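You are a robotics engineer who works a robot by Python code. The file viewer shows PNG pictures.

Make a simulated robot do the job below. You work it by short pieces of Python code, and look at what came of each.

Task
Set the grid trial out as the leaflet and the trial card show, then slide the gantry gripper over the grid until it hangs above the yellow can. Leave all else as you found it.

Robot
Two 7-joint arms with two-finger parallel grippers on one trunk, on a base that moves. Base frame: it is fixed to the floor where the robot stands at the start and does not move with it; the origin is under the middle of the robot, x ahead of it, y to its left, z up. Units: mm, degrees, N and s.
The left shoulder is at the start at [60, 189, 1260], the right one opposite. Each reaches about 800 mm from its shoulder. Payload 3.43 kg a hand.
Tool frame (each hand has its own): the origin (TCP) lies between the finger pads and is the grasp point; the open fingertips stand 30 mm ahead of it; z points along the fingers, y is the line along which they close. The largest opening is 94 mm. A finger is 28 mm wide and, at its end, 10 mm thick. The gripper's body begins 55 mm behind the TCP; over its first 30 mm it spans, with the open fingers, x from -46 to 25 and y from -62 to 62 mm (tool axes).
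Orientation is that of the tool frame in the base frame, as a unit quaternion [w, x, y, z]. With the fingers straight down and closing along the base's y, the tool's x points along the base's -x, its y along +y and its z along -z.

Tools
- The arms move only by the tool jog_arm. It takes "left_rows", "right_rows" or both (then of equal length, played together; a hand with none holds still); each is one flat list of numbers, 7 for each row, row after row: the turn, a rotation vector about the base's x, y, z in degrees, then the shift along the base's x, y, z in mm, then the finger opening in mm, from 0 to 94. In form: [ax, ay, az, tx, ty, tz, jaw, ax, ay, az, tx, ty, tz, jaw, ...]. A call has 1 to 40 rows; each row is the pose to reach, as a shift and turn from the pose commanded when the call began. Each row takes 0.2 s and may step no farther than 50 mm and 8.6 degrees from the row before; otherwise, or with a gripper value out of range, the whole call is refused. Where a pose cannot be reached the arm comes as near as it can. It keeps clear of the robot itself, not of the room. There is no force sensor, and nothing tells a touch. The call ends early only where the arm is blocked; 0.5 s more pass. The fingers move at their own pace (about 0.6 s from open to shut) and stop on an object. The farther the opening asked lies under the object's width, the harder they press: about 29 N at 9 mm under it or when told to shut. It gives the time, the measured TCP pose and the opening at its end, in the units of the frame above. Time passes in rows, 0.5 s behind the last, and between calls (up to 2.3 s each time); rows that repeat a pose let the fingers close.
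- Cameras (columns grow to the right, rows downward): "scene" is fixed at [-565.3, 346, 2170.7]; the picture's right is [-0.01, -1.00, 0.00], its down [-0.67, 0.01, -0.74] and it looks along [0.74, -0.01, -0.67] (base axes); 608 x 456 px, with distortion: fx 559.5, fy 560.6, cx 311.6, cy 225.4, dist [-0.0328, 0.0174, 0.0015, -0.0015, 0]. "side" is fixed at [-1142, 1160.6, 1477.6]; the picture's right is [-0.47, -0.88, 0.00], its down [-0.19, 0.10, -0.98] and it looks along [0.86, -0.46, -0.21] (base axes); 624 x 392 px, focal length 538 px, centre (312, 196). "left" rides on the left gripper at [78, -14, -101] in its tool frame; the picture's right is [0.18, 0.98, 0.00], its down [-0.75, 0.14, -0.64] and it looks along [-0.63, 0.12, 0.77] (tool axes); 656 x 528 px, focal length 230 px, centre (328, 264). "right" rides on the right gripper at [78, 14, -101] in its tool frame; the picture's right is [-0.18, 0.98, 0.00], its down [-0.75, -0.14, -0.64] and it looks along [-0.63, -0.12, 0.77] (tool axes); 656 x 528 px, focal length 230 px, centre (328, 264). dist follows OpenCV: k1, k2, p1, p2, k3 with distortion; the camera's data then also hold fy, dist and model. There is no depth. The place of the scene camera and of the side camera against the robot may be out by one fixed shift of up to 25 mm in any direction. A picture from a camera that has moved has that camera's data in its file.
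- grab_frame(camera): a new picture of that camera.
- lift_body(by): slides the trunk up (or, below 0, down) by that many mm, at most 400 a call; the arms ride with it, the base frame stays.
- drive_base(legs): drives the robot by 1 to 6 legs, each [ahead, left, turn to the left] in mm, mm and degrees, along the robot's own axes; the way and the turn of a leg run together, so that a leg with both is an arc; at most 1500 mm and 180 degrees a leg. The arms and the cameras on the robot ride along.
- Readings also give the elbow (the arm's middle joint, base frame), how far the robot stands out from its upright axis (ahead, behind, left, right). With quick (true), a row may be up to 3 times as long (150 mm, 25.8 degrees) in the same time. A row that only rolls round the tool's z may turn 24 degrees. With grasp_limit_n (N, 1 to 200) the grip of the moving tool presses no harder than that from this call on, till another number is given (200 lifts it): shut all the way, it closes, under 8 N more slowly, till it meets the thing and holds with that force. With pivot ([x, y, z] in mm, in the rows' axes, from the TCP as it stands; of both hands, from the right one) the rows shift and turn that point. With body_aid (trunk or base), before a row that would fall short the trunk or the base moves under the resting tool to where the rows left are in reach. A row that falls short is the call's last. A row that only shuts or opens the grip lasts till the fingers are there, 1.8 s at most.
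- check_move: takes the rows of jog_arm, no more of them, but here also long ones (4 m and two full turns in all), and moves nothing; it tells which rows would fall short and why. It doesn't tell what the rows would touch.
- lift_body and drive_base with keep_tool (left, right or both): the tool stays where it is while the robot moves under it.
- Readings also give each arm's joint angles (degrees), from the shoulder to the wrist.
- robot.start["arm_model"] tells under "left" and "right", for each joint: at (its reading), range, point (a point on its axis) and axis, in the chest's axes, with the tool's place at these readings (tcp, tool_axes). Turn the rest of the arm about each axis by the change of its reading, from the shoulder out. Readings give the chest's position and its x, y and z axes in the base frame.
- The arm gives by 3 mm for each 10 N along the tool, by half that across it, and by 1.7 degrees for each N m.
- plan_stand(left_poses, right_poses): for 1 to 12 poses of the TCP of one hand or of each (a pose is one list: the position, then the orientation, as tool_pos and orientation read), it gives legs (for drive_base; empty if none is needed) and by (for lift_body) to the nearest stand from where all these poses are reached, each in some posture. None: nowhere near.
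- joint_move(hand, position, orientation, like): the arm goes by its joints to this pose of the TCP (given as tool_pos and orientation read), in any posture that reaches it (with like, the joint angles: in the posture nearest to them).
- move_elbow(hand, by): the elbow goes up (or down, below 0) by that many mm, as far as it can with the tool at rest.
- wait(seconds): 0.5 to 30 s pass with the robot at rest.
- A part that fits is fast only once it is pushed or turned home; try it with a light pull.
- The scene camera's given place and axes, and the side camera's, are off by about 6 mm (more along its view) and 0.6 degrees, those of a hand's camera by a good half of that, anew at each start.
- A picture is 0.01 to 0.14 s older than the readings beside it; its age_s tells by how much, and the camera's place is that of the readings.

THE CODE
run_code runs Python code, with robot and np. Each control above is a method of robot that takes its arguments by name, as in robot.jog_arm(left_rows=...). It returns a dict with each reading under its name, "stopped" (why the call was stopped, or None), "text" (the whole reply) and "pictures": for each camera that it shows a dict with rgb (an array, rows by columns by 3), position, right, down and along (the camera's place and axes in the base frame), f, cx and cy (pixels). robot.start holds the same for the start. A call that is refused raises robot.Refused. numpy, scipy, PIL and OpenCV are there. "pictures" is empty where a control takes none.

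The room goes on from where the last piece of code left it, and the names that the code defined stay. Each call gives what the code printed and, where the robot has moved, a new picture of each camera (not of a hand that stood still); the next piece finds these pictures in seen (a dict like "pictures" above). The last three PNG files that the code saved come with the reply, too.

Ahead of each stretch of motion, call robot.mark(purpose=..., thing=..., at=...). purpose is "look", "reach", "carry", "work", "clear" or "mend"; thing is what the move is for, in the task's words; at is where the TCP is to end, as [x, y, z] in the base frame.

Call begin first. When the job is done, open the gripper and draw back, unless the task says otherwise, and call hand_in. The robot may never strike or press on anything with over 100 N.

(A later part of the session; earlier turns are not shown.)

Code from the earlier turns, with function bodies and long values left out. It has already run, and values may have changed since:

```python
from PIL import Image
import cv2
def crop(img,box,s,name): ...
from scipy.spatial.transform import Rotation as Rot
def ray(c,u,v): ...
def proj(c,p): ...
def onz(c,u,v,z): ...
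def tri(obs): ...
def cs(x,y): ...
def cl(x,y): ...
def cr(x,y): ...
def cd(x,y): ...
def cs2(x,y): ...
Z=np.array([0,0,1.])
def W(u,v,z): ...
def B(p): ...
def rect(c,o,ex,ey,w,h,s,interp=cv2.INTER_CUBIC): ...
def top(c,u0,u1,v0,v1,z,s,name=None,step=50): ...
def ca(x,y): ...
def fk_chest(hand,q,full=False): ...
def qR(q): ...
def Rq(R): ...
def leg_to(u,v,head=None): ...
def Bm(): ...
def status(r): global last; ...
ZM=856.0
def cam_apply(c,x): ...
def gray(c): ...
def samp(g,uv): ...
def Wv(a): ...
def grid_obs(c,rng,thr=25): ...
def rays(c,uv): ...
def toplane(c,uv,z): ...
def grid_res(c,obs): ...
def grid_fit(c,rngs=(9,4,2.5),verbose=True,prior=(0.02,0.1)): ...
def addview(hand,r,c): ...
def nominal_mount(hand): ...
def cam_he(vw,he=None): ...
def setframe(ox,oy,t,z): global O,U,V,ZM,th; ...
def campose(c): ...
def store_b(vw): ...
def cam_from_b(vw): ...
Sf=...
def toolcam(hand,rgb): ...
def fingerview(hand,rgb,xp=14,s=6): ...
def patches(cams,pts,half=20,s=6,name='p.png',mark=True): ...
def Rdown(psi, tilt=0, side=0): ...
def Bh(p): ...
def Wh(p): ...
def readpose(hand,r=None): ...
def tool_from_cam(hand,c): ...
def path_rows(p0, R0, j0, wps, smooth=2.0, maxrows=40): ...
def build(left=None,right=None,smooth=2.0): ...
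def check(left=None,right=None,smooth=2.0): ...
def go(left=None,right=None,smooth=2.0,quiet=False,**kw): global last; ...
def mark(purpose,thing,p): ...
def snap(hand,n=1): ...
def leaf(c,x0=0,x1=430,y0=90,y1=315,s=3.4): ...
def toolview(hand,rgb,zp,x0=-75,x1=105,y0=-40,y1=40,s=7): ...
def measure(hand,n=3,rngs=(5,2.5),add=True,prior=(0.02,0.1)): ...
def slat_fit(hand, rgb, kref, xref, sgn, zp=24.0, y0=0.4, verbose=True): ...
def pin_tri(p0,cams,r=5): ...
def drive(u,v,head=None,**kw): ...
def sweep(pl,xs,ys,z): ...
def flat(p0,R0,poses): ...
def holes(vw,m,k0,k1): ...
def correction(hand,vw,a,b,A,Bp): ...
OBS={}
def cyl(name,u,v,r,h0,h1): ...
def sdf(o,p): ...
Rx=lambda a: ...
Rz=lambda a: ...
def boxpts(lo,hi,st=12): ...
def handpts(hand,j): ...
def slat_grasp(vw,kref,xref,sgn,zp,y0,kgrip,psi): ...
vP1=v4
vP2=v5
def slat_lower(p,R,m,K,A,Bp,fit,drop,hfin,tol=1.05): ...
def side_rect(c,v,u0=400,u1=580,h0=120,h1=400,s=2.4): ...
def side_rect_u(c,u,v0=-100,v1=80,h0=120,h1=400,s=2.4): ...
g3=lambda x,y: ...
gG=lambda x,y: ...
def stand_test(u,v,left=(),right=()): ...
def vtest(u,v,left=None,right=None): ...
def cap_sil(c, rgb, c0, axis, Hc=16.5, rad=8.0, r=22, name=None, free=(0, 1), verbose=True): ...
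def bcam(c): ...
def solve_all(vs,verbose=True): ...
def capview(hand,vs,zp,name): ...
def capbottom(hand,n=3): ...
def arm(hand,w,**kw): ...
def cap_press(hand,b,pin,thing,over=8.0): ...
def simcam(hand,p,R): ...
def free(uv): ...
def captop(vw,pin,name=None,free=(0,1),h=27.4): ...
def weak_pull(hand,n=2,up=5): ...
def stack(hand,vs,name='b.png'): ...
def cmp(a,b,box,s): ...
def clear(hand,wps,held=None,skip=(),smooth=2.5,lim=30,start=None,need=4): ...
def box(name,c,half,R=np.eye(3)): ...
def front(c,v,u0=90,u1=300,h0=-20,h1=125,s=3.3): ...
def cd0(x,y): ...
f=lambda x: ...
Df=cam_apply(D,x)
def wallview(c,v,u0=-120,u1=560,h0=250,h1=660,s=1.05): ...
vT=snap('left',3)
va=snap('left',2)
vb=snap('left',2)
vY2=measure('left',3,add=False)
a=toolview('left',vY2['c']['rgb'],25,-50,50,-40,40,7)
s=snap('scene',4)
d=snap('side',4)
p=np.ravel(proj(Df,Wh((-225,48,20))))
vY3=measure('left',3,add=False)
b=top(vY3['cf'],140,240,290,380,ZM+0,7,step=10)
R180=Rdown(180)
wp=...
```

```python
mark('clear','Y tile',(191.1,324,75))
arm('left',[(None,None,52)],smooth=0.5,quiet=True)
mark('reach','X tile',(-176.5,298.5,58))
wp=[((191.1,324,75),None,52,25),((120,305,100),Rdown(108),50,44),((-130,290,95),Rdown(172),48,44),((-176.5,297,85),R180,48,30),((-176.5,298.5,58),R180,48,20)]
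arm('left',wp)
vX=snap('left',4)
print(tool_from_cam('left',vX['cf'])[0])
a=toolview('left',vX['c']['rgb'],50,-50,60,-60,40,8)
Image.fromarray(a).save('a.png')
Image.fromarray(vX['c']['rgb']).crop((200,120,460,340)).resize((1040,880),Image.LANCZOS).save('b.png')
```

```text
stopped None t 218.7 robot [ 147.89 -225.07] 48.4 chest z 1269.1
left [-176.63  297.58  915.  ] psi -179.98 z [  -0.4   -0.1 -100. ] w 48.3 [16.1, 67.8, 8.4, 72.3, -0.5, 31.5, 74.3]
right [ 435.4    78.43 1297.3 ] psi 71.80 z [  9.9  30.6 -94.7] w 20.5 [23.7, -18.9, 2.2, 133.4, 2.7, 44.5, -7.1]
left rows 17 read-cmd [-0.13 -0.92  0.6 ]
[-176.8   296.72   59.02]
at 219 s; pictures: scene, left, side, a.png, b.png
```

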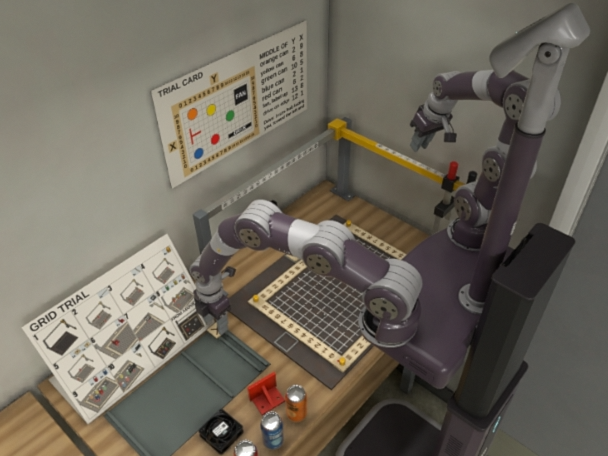

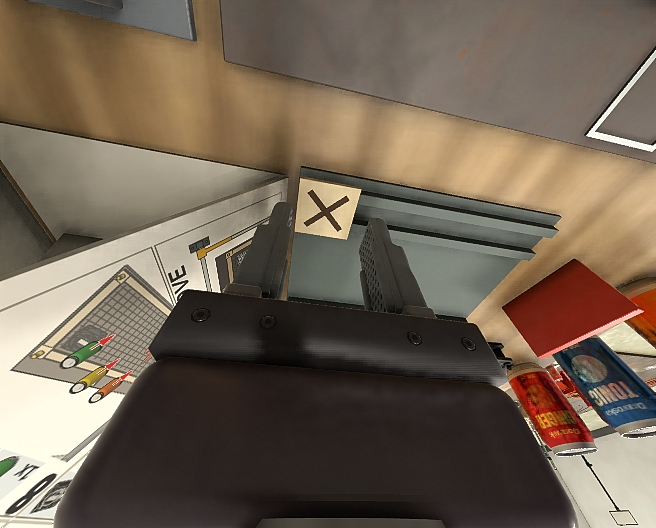

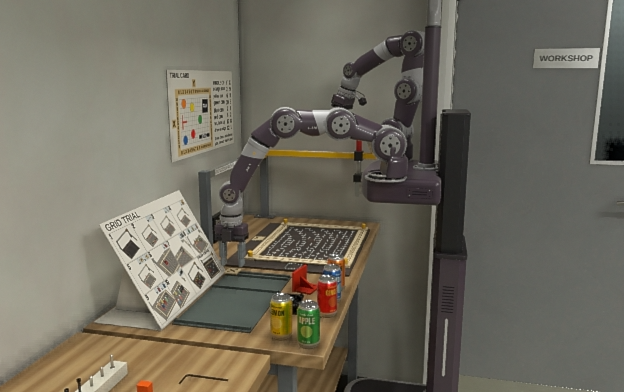

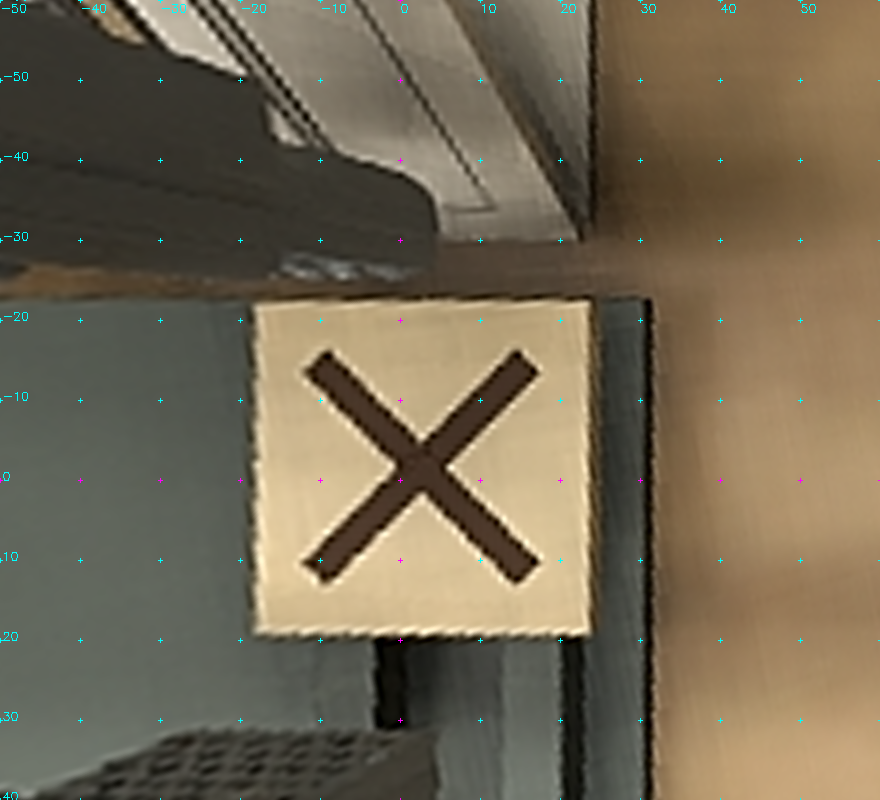

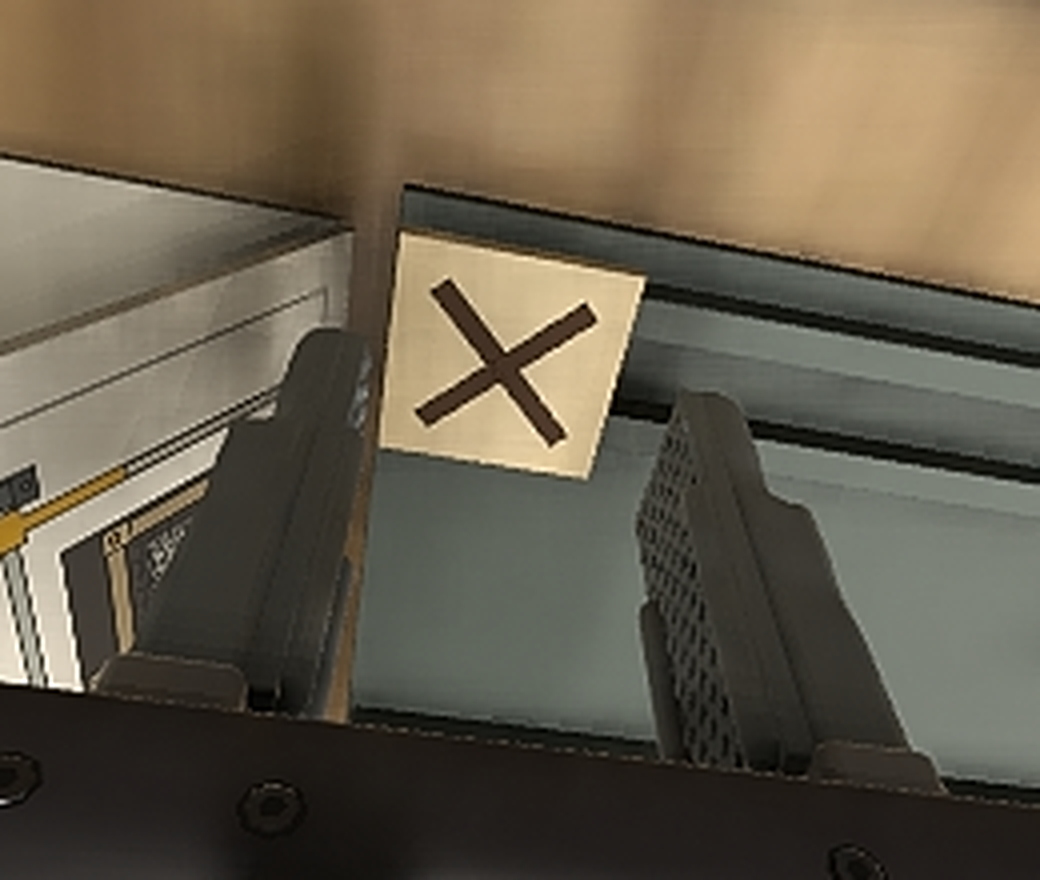

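```python
patches([vT['cf'],vX['cf']],[(-175,298,6),(-175,298,9),(-175,298,12)],half=28,s=6,name='a.png')
print(tool_from_cam('left',vT['cf'])[0],tool_from_cam('left',va['cf'])[0],tool_from_cam('left',vb['cf'])[0])
patches([vT['cf'],va['cf']],[(-175,238,6),(-175,238,9),(-175,238,12)],half=28,s=6,name='b.png')
```

```text
[-175.27  231.41   91.07] [-174.95  230.25   33.6 ] [-175.42  231.82   34.15]
at 219 s; pictures: a.png, b.png
```

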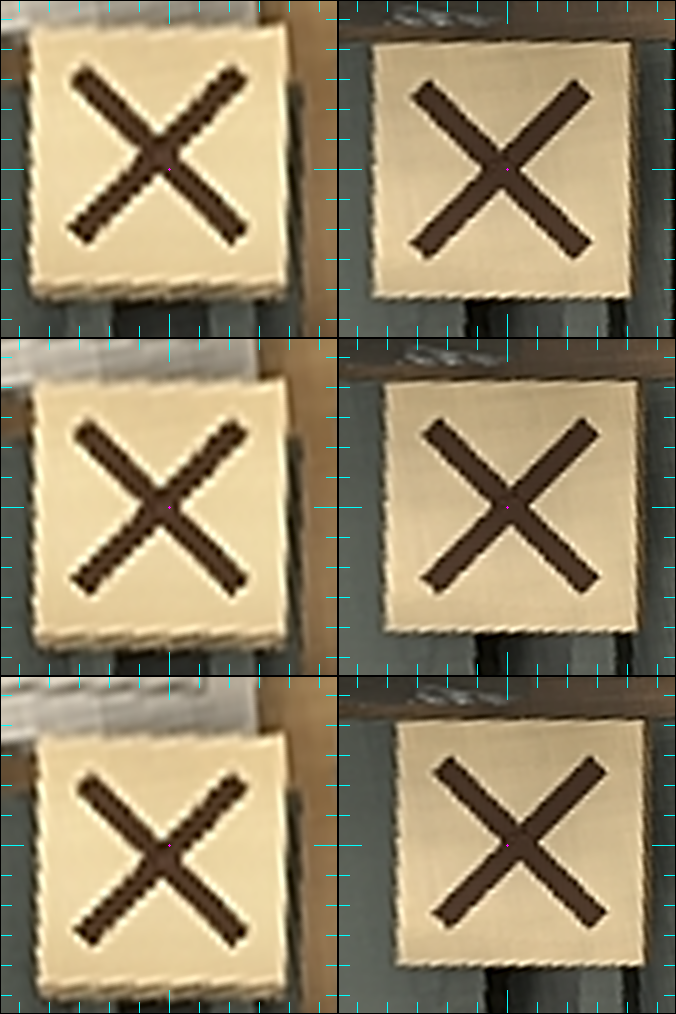

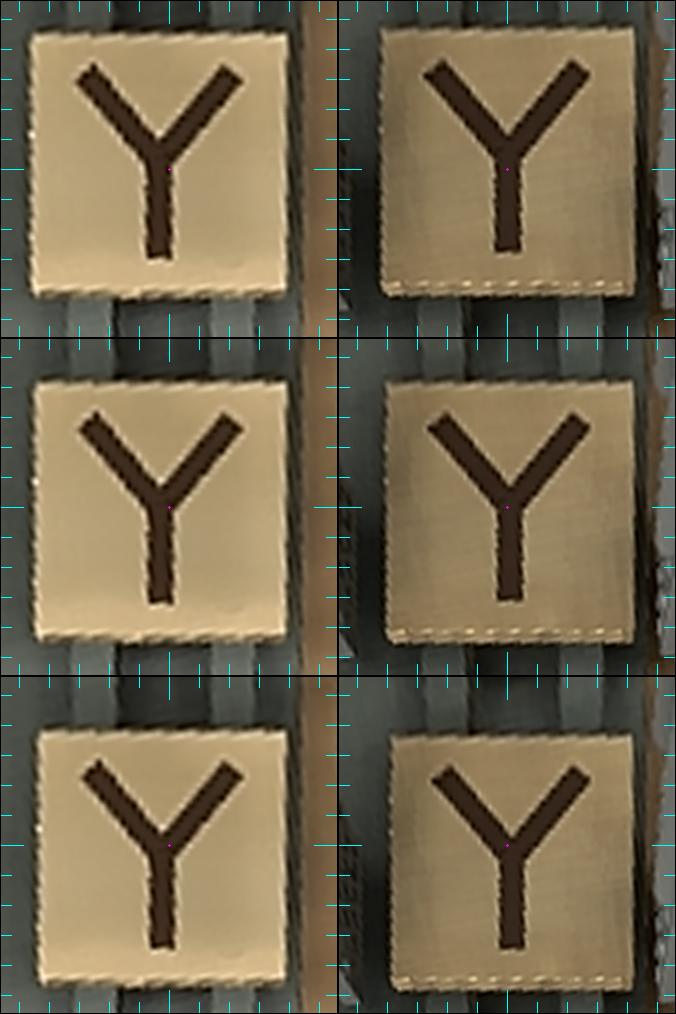

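```python
mark('reach','X tile',(-174.3,299.3,32.6))
arm('left',[((-174.3,299.3,46),R180,48,12),((-174.3,299.3,32.6),R180,48,8)],smooth=1.0)
va=snap('left',3)
a=toolview('left',va['c']['rgb'],25.5,-50,60,-50,40,8)
Image.fromarray(a).save('a.png')
```

```text
stopped None t 219.9 robot [ 147.89 -225.07] 48.4 chest z 1269.8
left [-174.    298.84  891.6 ] psi -179.98 z [  -0.4   -0.1 -100. ] w 48.3 [15.9, 71.8, 8.3, 69.0, -0.5, 30.8, 74.4]
right [ 436.28   77.74 1296.9 ] psi 71.81 z [ 10.   30.7 -94.6] w 20.5 [23.6, -18.8, 2.2, 133.4, 2.7, 44.4, -7.0]
left rows 4 read-cmd [ 0.3  -0.46  2.6 ]
at 220 s; pictures: scene, left, side, a.png
```

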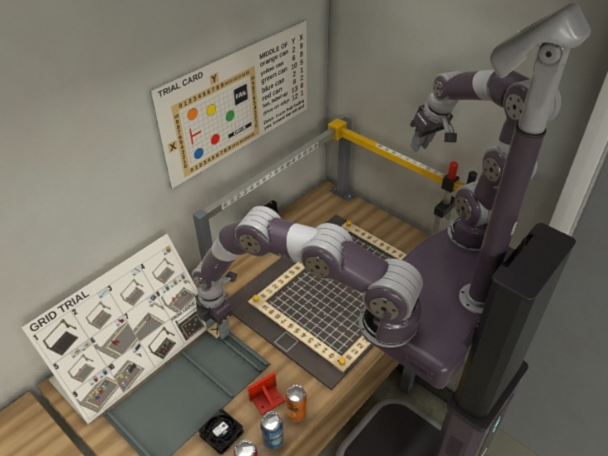

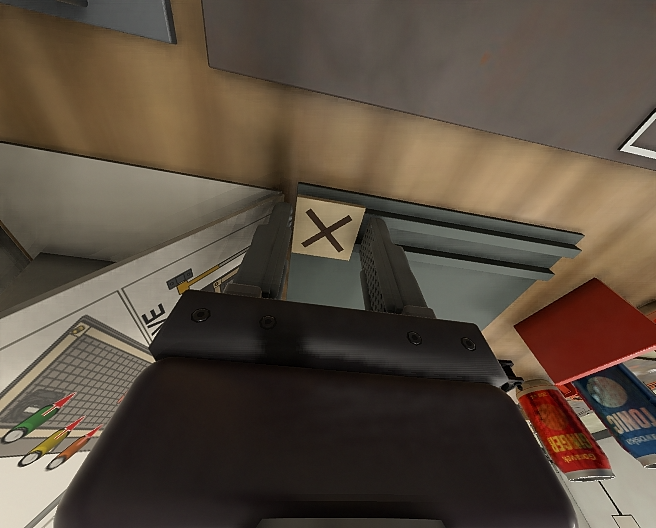

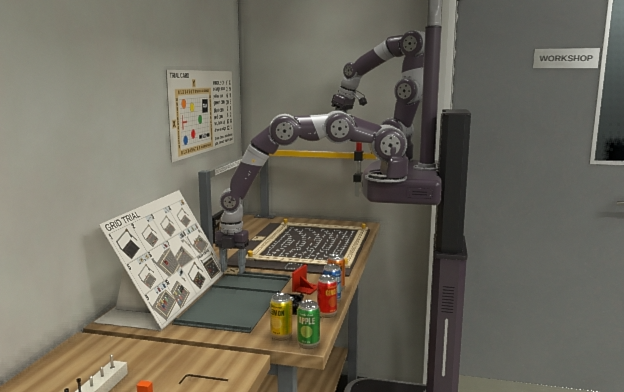

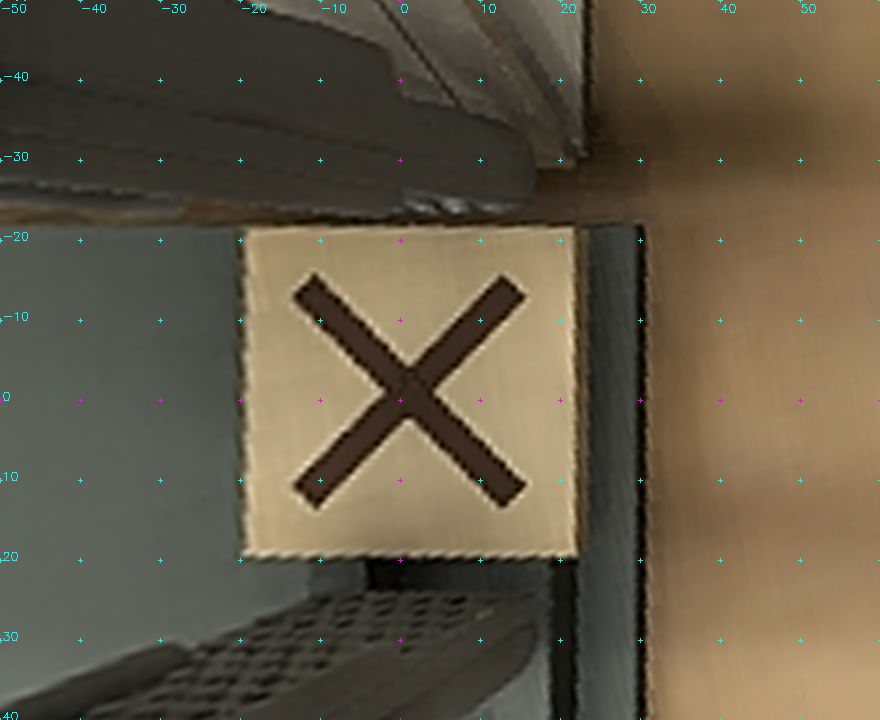

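```python
r=robot.grab_frame(camera='left');print(r['text'][:600])
vb=snap('left',4)
print(tool_from_cam('left',va['cf'])[0],tool_from_cam('left',vb['cf'])[0])
a=Image.fromarray(vb['c']['rgb']).crop((250,165,410,285)).resize((1280,960),Image.BICUBIC)
a=np.clip((np.array(a)/255.)**0.6*255,0,255).astype(np.uint8)
Image.fromarray(a).save('a.png')
patches([vX['cf'],vb['cf']],[(-158,328,-6),(-103,300,0),(-175,298,8)],half=28,s=6,name='b.png')
```

```text
taken
[-176.18  298.35   35.53] [-176.18  298.35   35.53]
at 220 s; pictures: a.png, b.png
```

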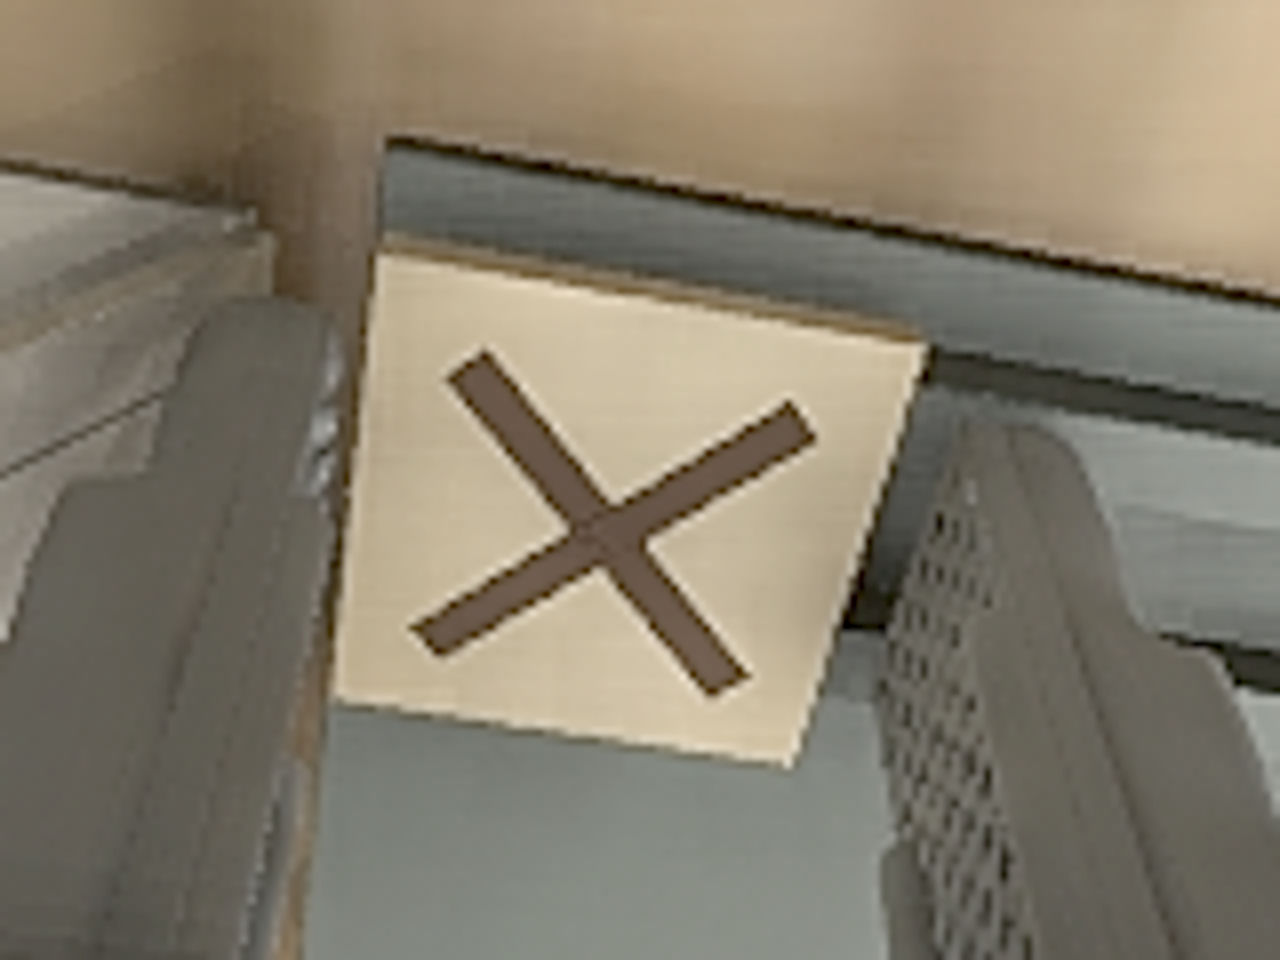

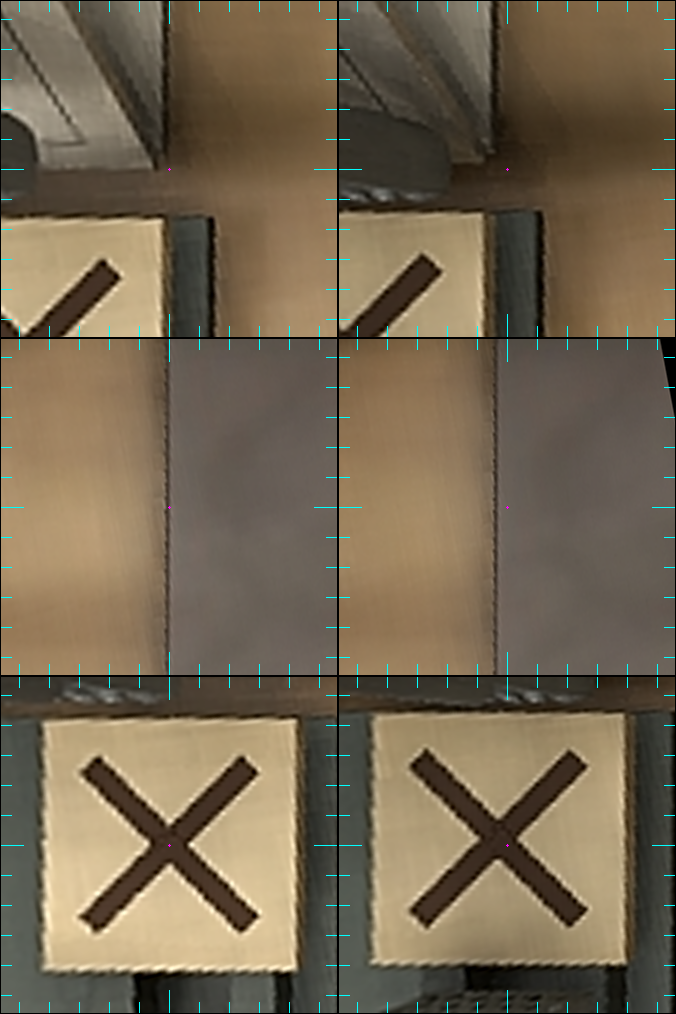

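```python
mark('reach','X tile',(-174.3,298.6,31.1))
arm('left',[((-174.3,298.8,31.1),None,46,3),((-174.3,298.5,31.1),None,30,3)],smooth=0.5)
vb=snap('left',3)
print(tool_from_cam('left',vb['cf'])[0])
a=toolview('left',vb['c']['rgb'],25.5,-50,60,-50,40,8)
Image.fromarray(a).save('a.png')
```

```text
stopped None t 220.6 robot [ 147.89 -225.07] 48.4 chest z 1269.8
left [-174.36  298.79  891.6 ] psi -179.51 z [  -0.2   -0.1 -100. ] w 40.8 [16.0, 71.8, 8.3, 69.0, -0.2, 30.8, 74.5]
right [ 436.41   77.59 1296.8 ] psi 71.81 z [ 10.   30.7 -94.6] w 20.5 [23.6, -18.8, 2.2, 133.4, 2.7, 44.4, -7.0]
left rows 2 read-cmd [-0.06  0.29  4.1 ]
[-174.91  299.34   35.84]
at 221 s; pictures: scene, left, side, a.png
```

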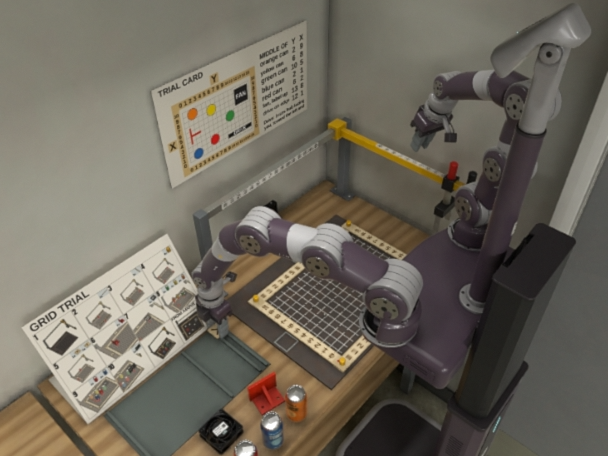

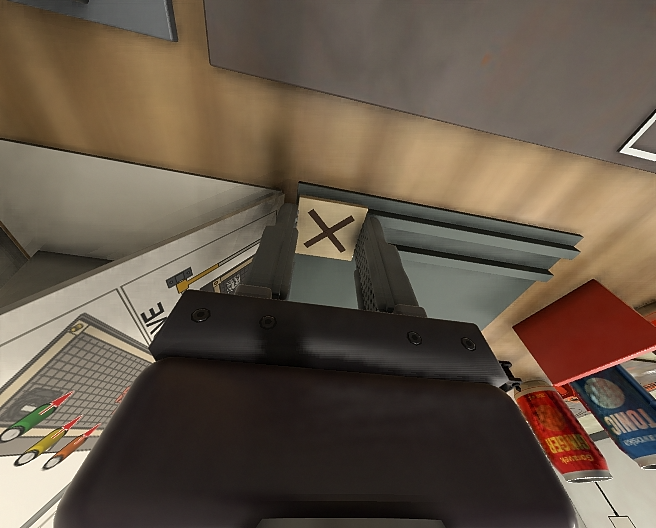

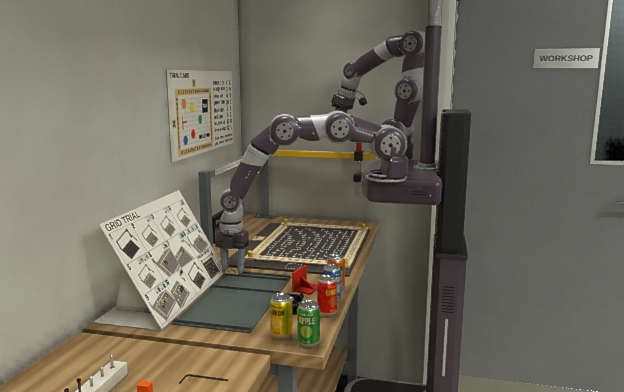

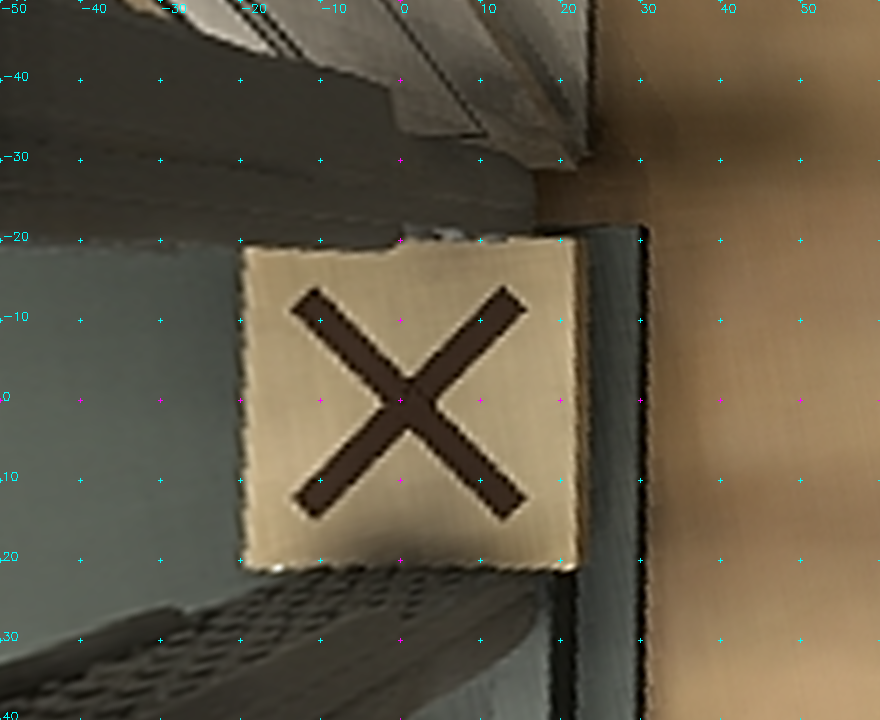

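```python
mark('carry','X tile',(-75,128,33))
wp=[((-174.3,297.5,45),None,30,12),((-170,288,72),None,None,25),((-85,145,70),None,None,44),((-75,128,46),None,None,22)]
clear('left',wp,need=-1)
arm('left',wp)
vX2=measure('left',3)
a=toolview('left',vX2['c']['rgb'],28,-50,50,-40,40,7)
b=top(vX2['cf'],-125,-25,87,167,ZM,7,step=10)
Image.fromarray(np.vstack([a,b])).save('a.png')
```

```text
rows 11 clearances {('hand', 'leaflet'): (7.6, 1)}
stopped None t 223.3 robot [ 147.89 -225.07] 48.4 chest z 1266.5
left [-74.12 127.29 904.6 ] psi -179.52 z [  -0.5   -0.4 -100. ] w 40.8 [6.4, 35.3, 48.8, 94.7, -8.7, 1.3, 92.7]
right [ 436.37   78.09 1296.9 ] psi 71.80 z [  9.9  30.6 -94.7] w 20.5 [23.6, -17.0, -1.6, 135.0, 2.7, 44.8, -7.0]
left rows 10 read-cmd [ 0.88 -0.71  2.2 ]
n 84 mad 0.03 dB [0.53 0.01 1.32] rotB [-0.07  0.02  0.02]
vision TCP [-75.28 128.5   46.67] vis-cmd [-0.28  0.5   0.67] rot vis-cmd [-0.25  0.21  0.51] rot vis-read [-0.02 -0.07  0.03]
at 223 s; pictures: scene, left, side, a.png
```

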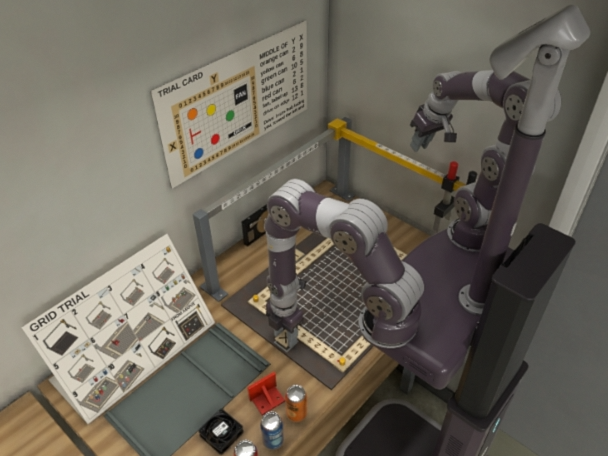

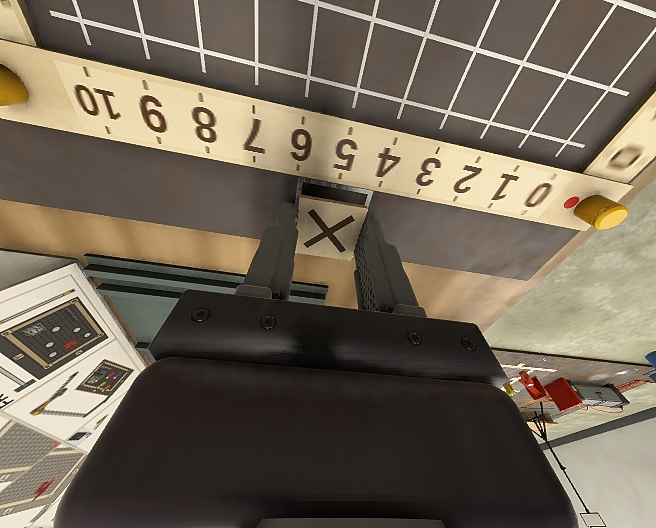

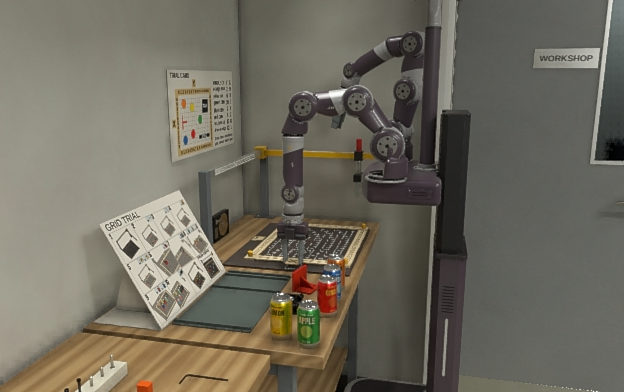

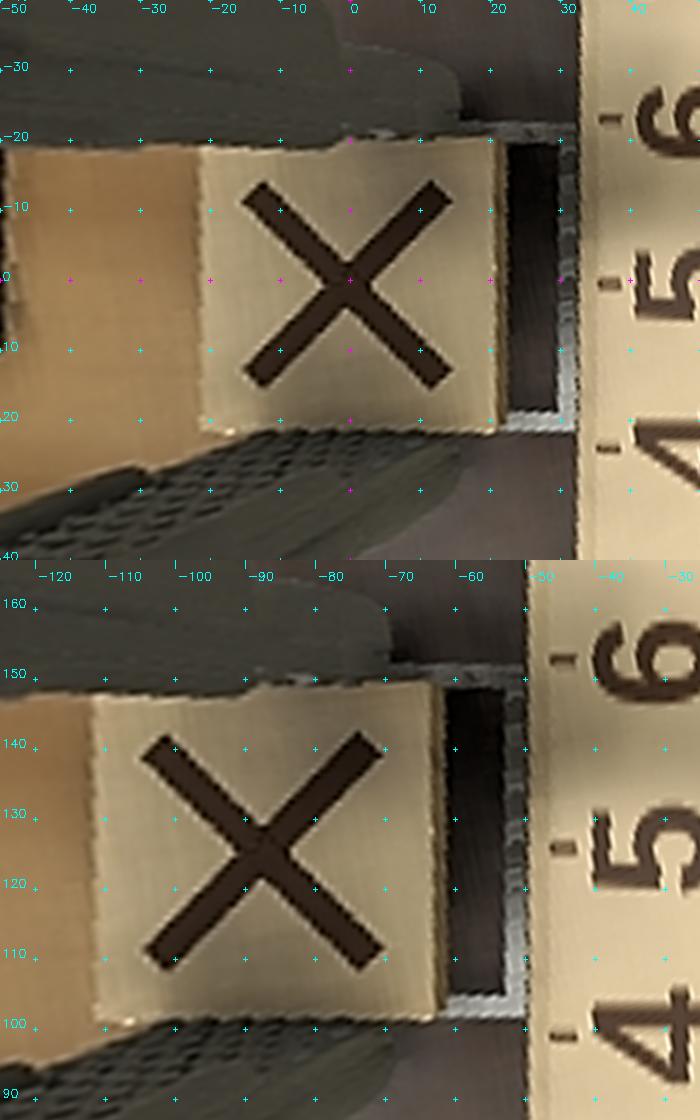

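```python
mark('carry','X tile',(-74.7,127.3,32.4))
arm('left',[((-74.7,127.3,38),None,None,10),((-74.7,127.3,32.4),None,None,6)],smooth=1.0)
mark('clear','X tile',(-74.7,127.3,32.4))
arm('left',[(None,None,50)],smooth=0.5,quiet=True)
vX3=measure('left',3,add=False)
b=top(vX3['cf'],-125,-25,87,167,ZM,7,step=10)
Image.fromarray(b).save('a.png')
s=snap('scene',4);d=snap('side',4)
def ov(cam,img,segs,pad=12,sc=9):
    pts=np.vstack([np.reshape(proj(cam,Wh(p)),(-1,2)) for sg in segs for p in sg])
    x0,y0=np.floor(pts.min(0)-pad).astype(int);x1,y1=np.ceil(pts.max(0)+pad).astype(int)
    im=np.array(Image.fromarray(img).crop((x0,y0,x1,y1)).resize((int((x1-x0)*sc),int((y1-y0)*sc)),Image.BICUBIC))
    for sg in segs:
        q=np.array([(np.ravel(proj(cam,Wh(p)))+0.5-[x0,y0])*sc for p in sg])
        cv2.polylines(im,[np.round(q*8).astype(np.int32)],False,(0,255,255),1,cv2.LINE_AA,3)
    return im
a=top(s,-290,-160,-10,110,ZM+58,5,step=10);b=top(s,-290,-160,-10,110,ZM+0,5,step=10)
Image.fromarray(np.hstack([a,b])).save('b.png')
```

```text
stopped None t 224.1 robot [ 147.89 -225.07] 48.4 chest z 1266.5
left [-74.89 126.34 890.4 ] psi -179.37 z [  -0.5   -0.4 -100. ] w 40.8 [6.4, 35.9, 52.6, 90.4, -9.9, 1.3, 93.9]
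right [ 436.23   78.1  1296.9 ] psi 71.80 z [  9.9  30.6 -94.7] w 20.5 [23.6, -17.0, -1.6, 135.0, 2.7, 44.8, -7.0]
left rows 3 read-cmd [-0.19 -0.96  1.6 ]
n 75 mad 0.02 dB [1.3  0.32 0.19] rotB [-0.02 -0.04  0.01]
vision TCP [-75.77 127.86  32.74] vis-cmd [-1.07  0.56  0.34] rot vis-cmd [-0.3   0.2   0.01] rot vis-read [-0.    0.07 -0.01]
at 225 s; pictures: scene, left, side, a.png, b.png
```

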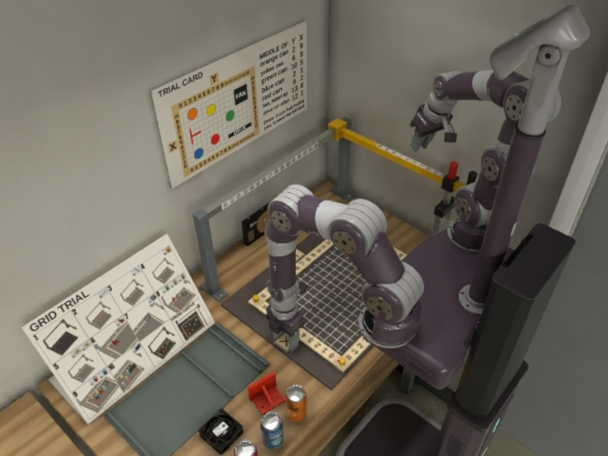

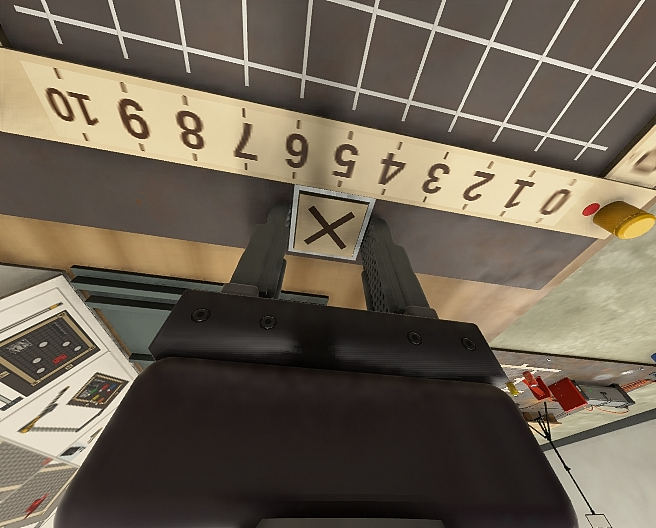

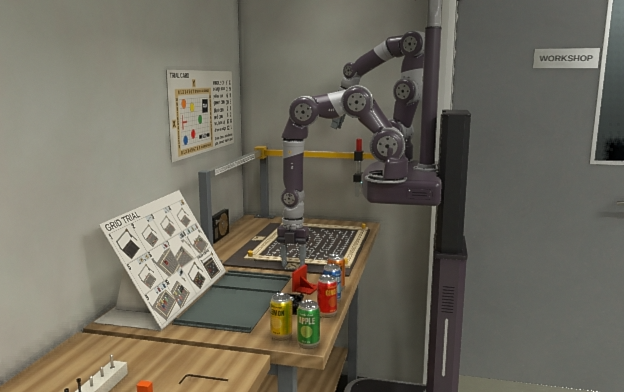

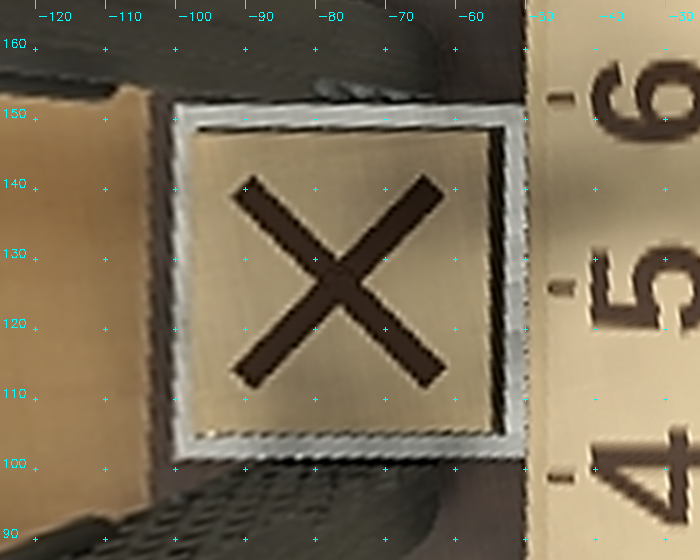

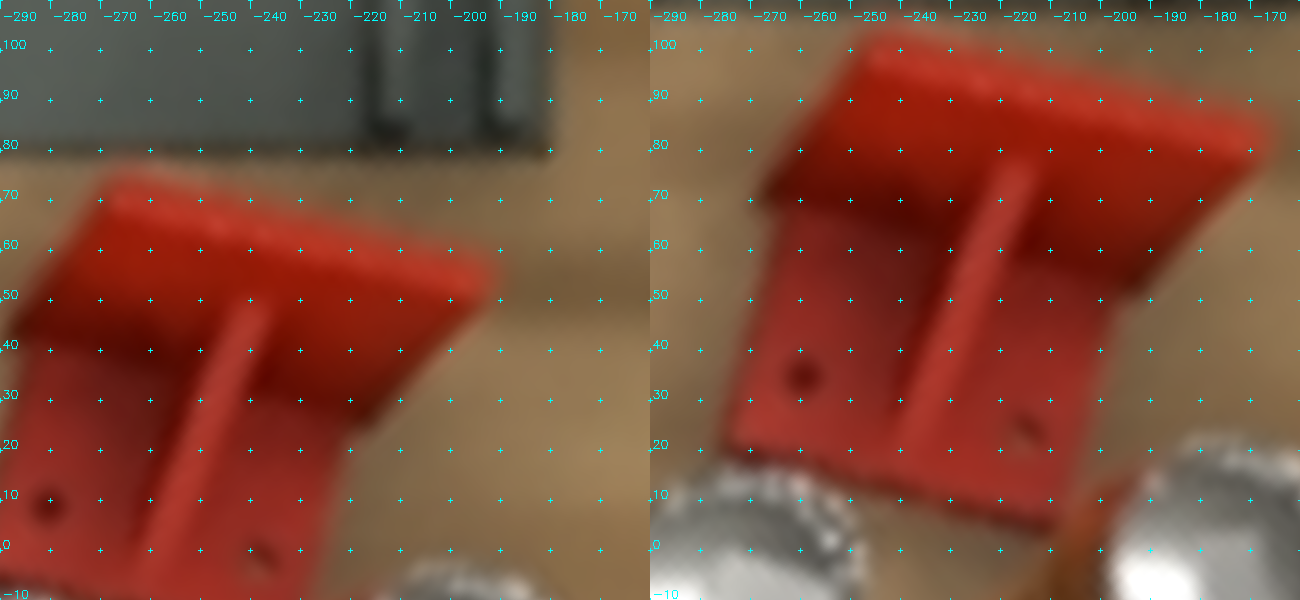

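```python
nB=np.array([np.cos(np.radians(76.8)),np.sin(np.radians(76.8)),0]);hm=np.array([-237.2,29.5,0])
RBk=Rdown(76.8)
OBS.pop('bracket',None)
Rb_=Rot.from_euler('z',-13.2,degrees=True).as_matrix()
box('bwall',hm+35*nB+[0,0,26],(40,4,32),Rb_)
g=hm+11*nB
wp=[((-75.5,127.3,70),None,50,22),((-110,108,112),Rdown(158),40,44),((-215,45,118),Rdown(88),32,44),(g+[0,0,105],RBk,30,30),(g+[0,0,74],RBk,30,22)]
clear('left',wp)
r=check(wp+[(g+[0,0,31],RBk,30,22)])
```

```text
rows 19 clearances {('hand', 'bwall'): (5.9, 17)}
20 every row is in reach
at 225 s; pictures: scene, side
```

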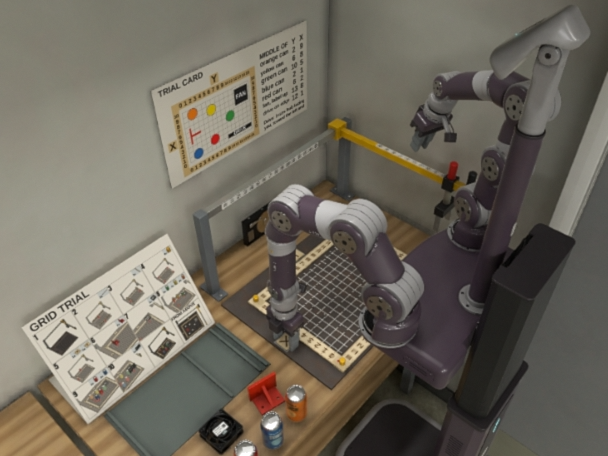

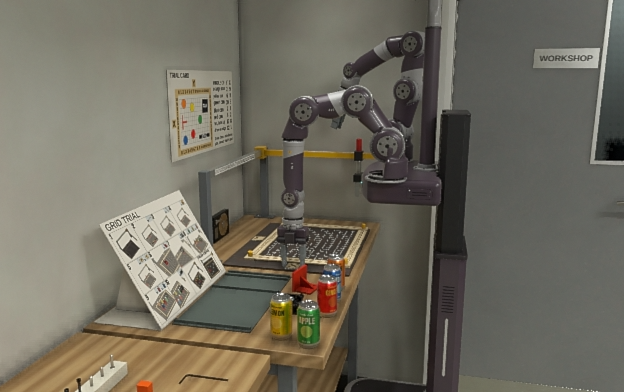

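```python
mark('reach','red bracket',g+[0,0,96])
wp=[((-75.5,127.3,70),None,50,22),((-110,108,112),Rdown(158),40,44),((-215,47,115),Rdown(86),32,44),(g+[0,0,96],RBk,30,25)]
clear('left',wp)
arm('left',wp)
vB=snap('left',4)
print(tool_from_cam('left',vB['cf'])[0])
a=toolview('left',vB['c']['rgb'],96,-60,60,-50,50,7)
Image.fromarray(a).save('a.png')
Image.fromarray(vB['c']['rgb']).resize((1312,1056),Image.LANCZOS).save('b.png')
```

```text
rows 18 clearances {('hand', 'bwall'): (10.0, 18)}
stopped None t 228.7 robot [ 147.89 -225.07] 48.4 chest z 1266.8
left [-233.48   38.37  953.9 ] psi 77.13 z [  -0.3    0.7 -100. ] w 30.2 [43.5, 31.7, 36.1, 111.9, -64.0, -0.1, 7.5]
right [ 435.97   77.34 1297.1 ] psi 71.81 z [ 10.   30.7 -94.6] w 20.5 [23.6, -17.0, -1.6, 135.0, 2.7, 44.8, -7.0]
left rows 17 read-cmd [ 1.21 -1.84  1.5 ]
[-234.87   38.95   99.57]
at 229 s; pictures: scene, left, side, a.png, b.png
```

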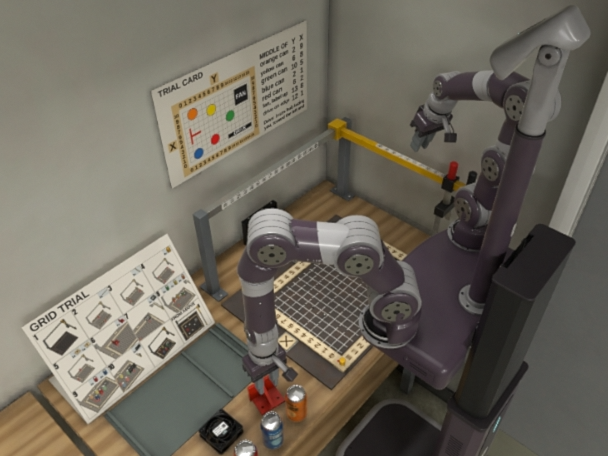

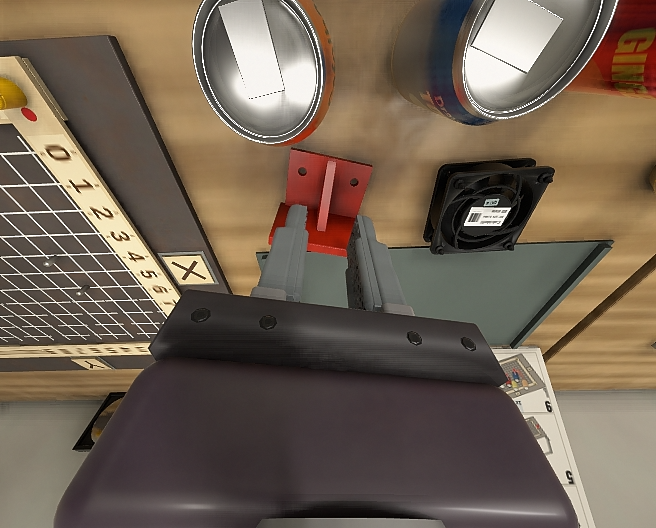

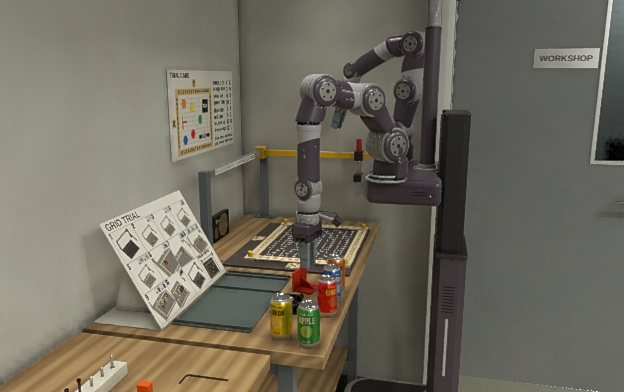

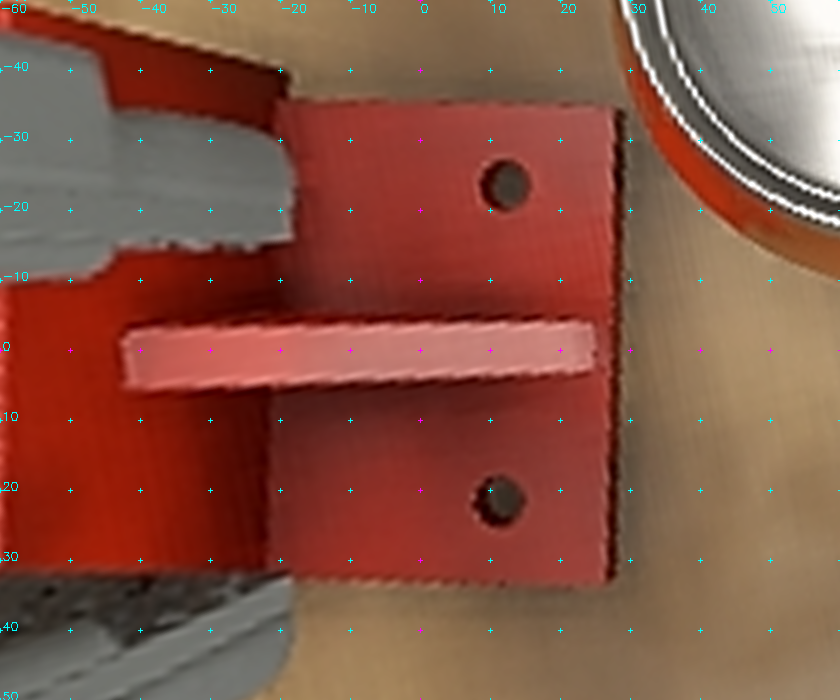

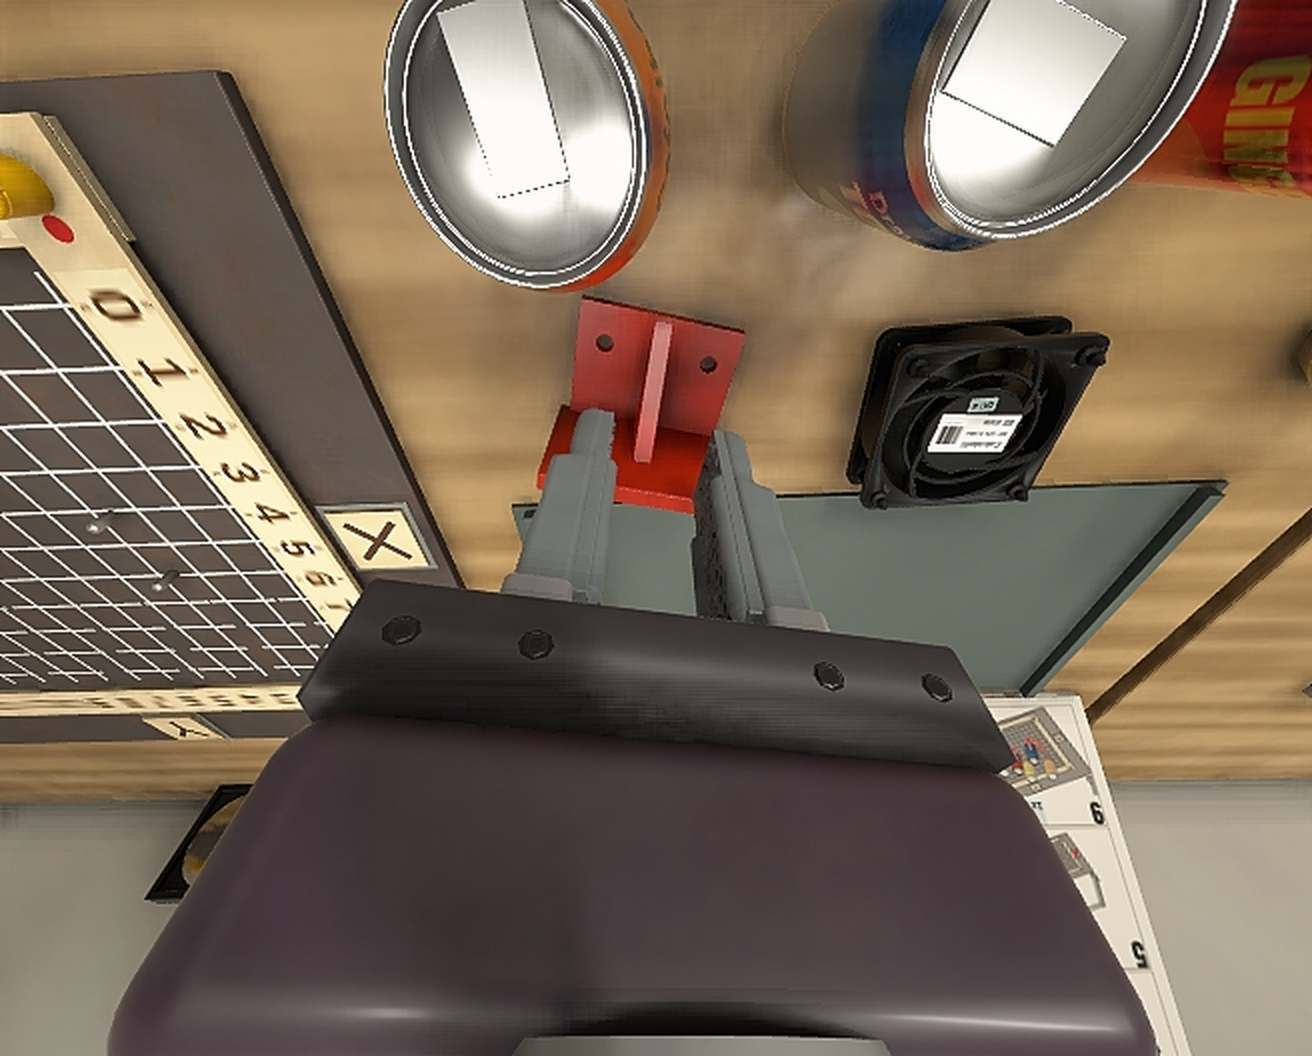

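```python
vB=measure('left',4,add=False)
a=top(vB['cf'],-290,-170,0,100,ZM+0,7,step=10)
Image.fromarray(a).save('a.png')
cams=[vP1['cf'],vP2['cf'],vB['cf']]
patches(cams,[(64,104.3,0),(64,104.3,12.5),(64,149.5,0),(64,149.5,12.5)],half=14,s=10,name='b.png')
for v_ in (vP1,vP2):print(Bh(v_['cf']['position']))
def ribview(vw):
    o=Wh(hm+[0,0,70]-30*nB)
    ex=Wh(nB)-Wh((0,0,0))
    return rect(vw,o,ex,-Z,80,85,8)
Image.fromarray(np.hstack([ribview(Df|{'rgb':snap('side',4)['rgb']}),ribview(s)])).save('c.png')
```

```text
n 343 mad 0.10 dB [ 0.27  1.15 -2.22] rotB [ 0.01  0.03 -0.01]
vision TCP [-234.64   40.12   97.36] vis-cmd [ 0.05 -0.09  1.36] rot vis-cmd [0.36 0.17 0.23] rot vis-read [-0.01 -0.01 -0.09]
[-13.66  45.89 155.84]
[-14.89  45.14 134.45]
at 229 s; pictures: a.png, b.png, c.png
```

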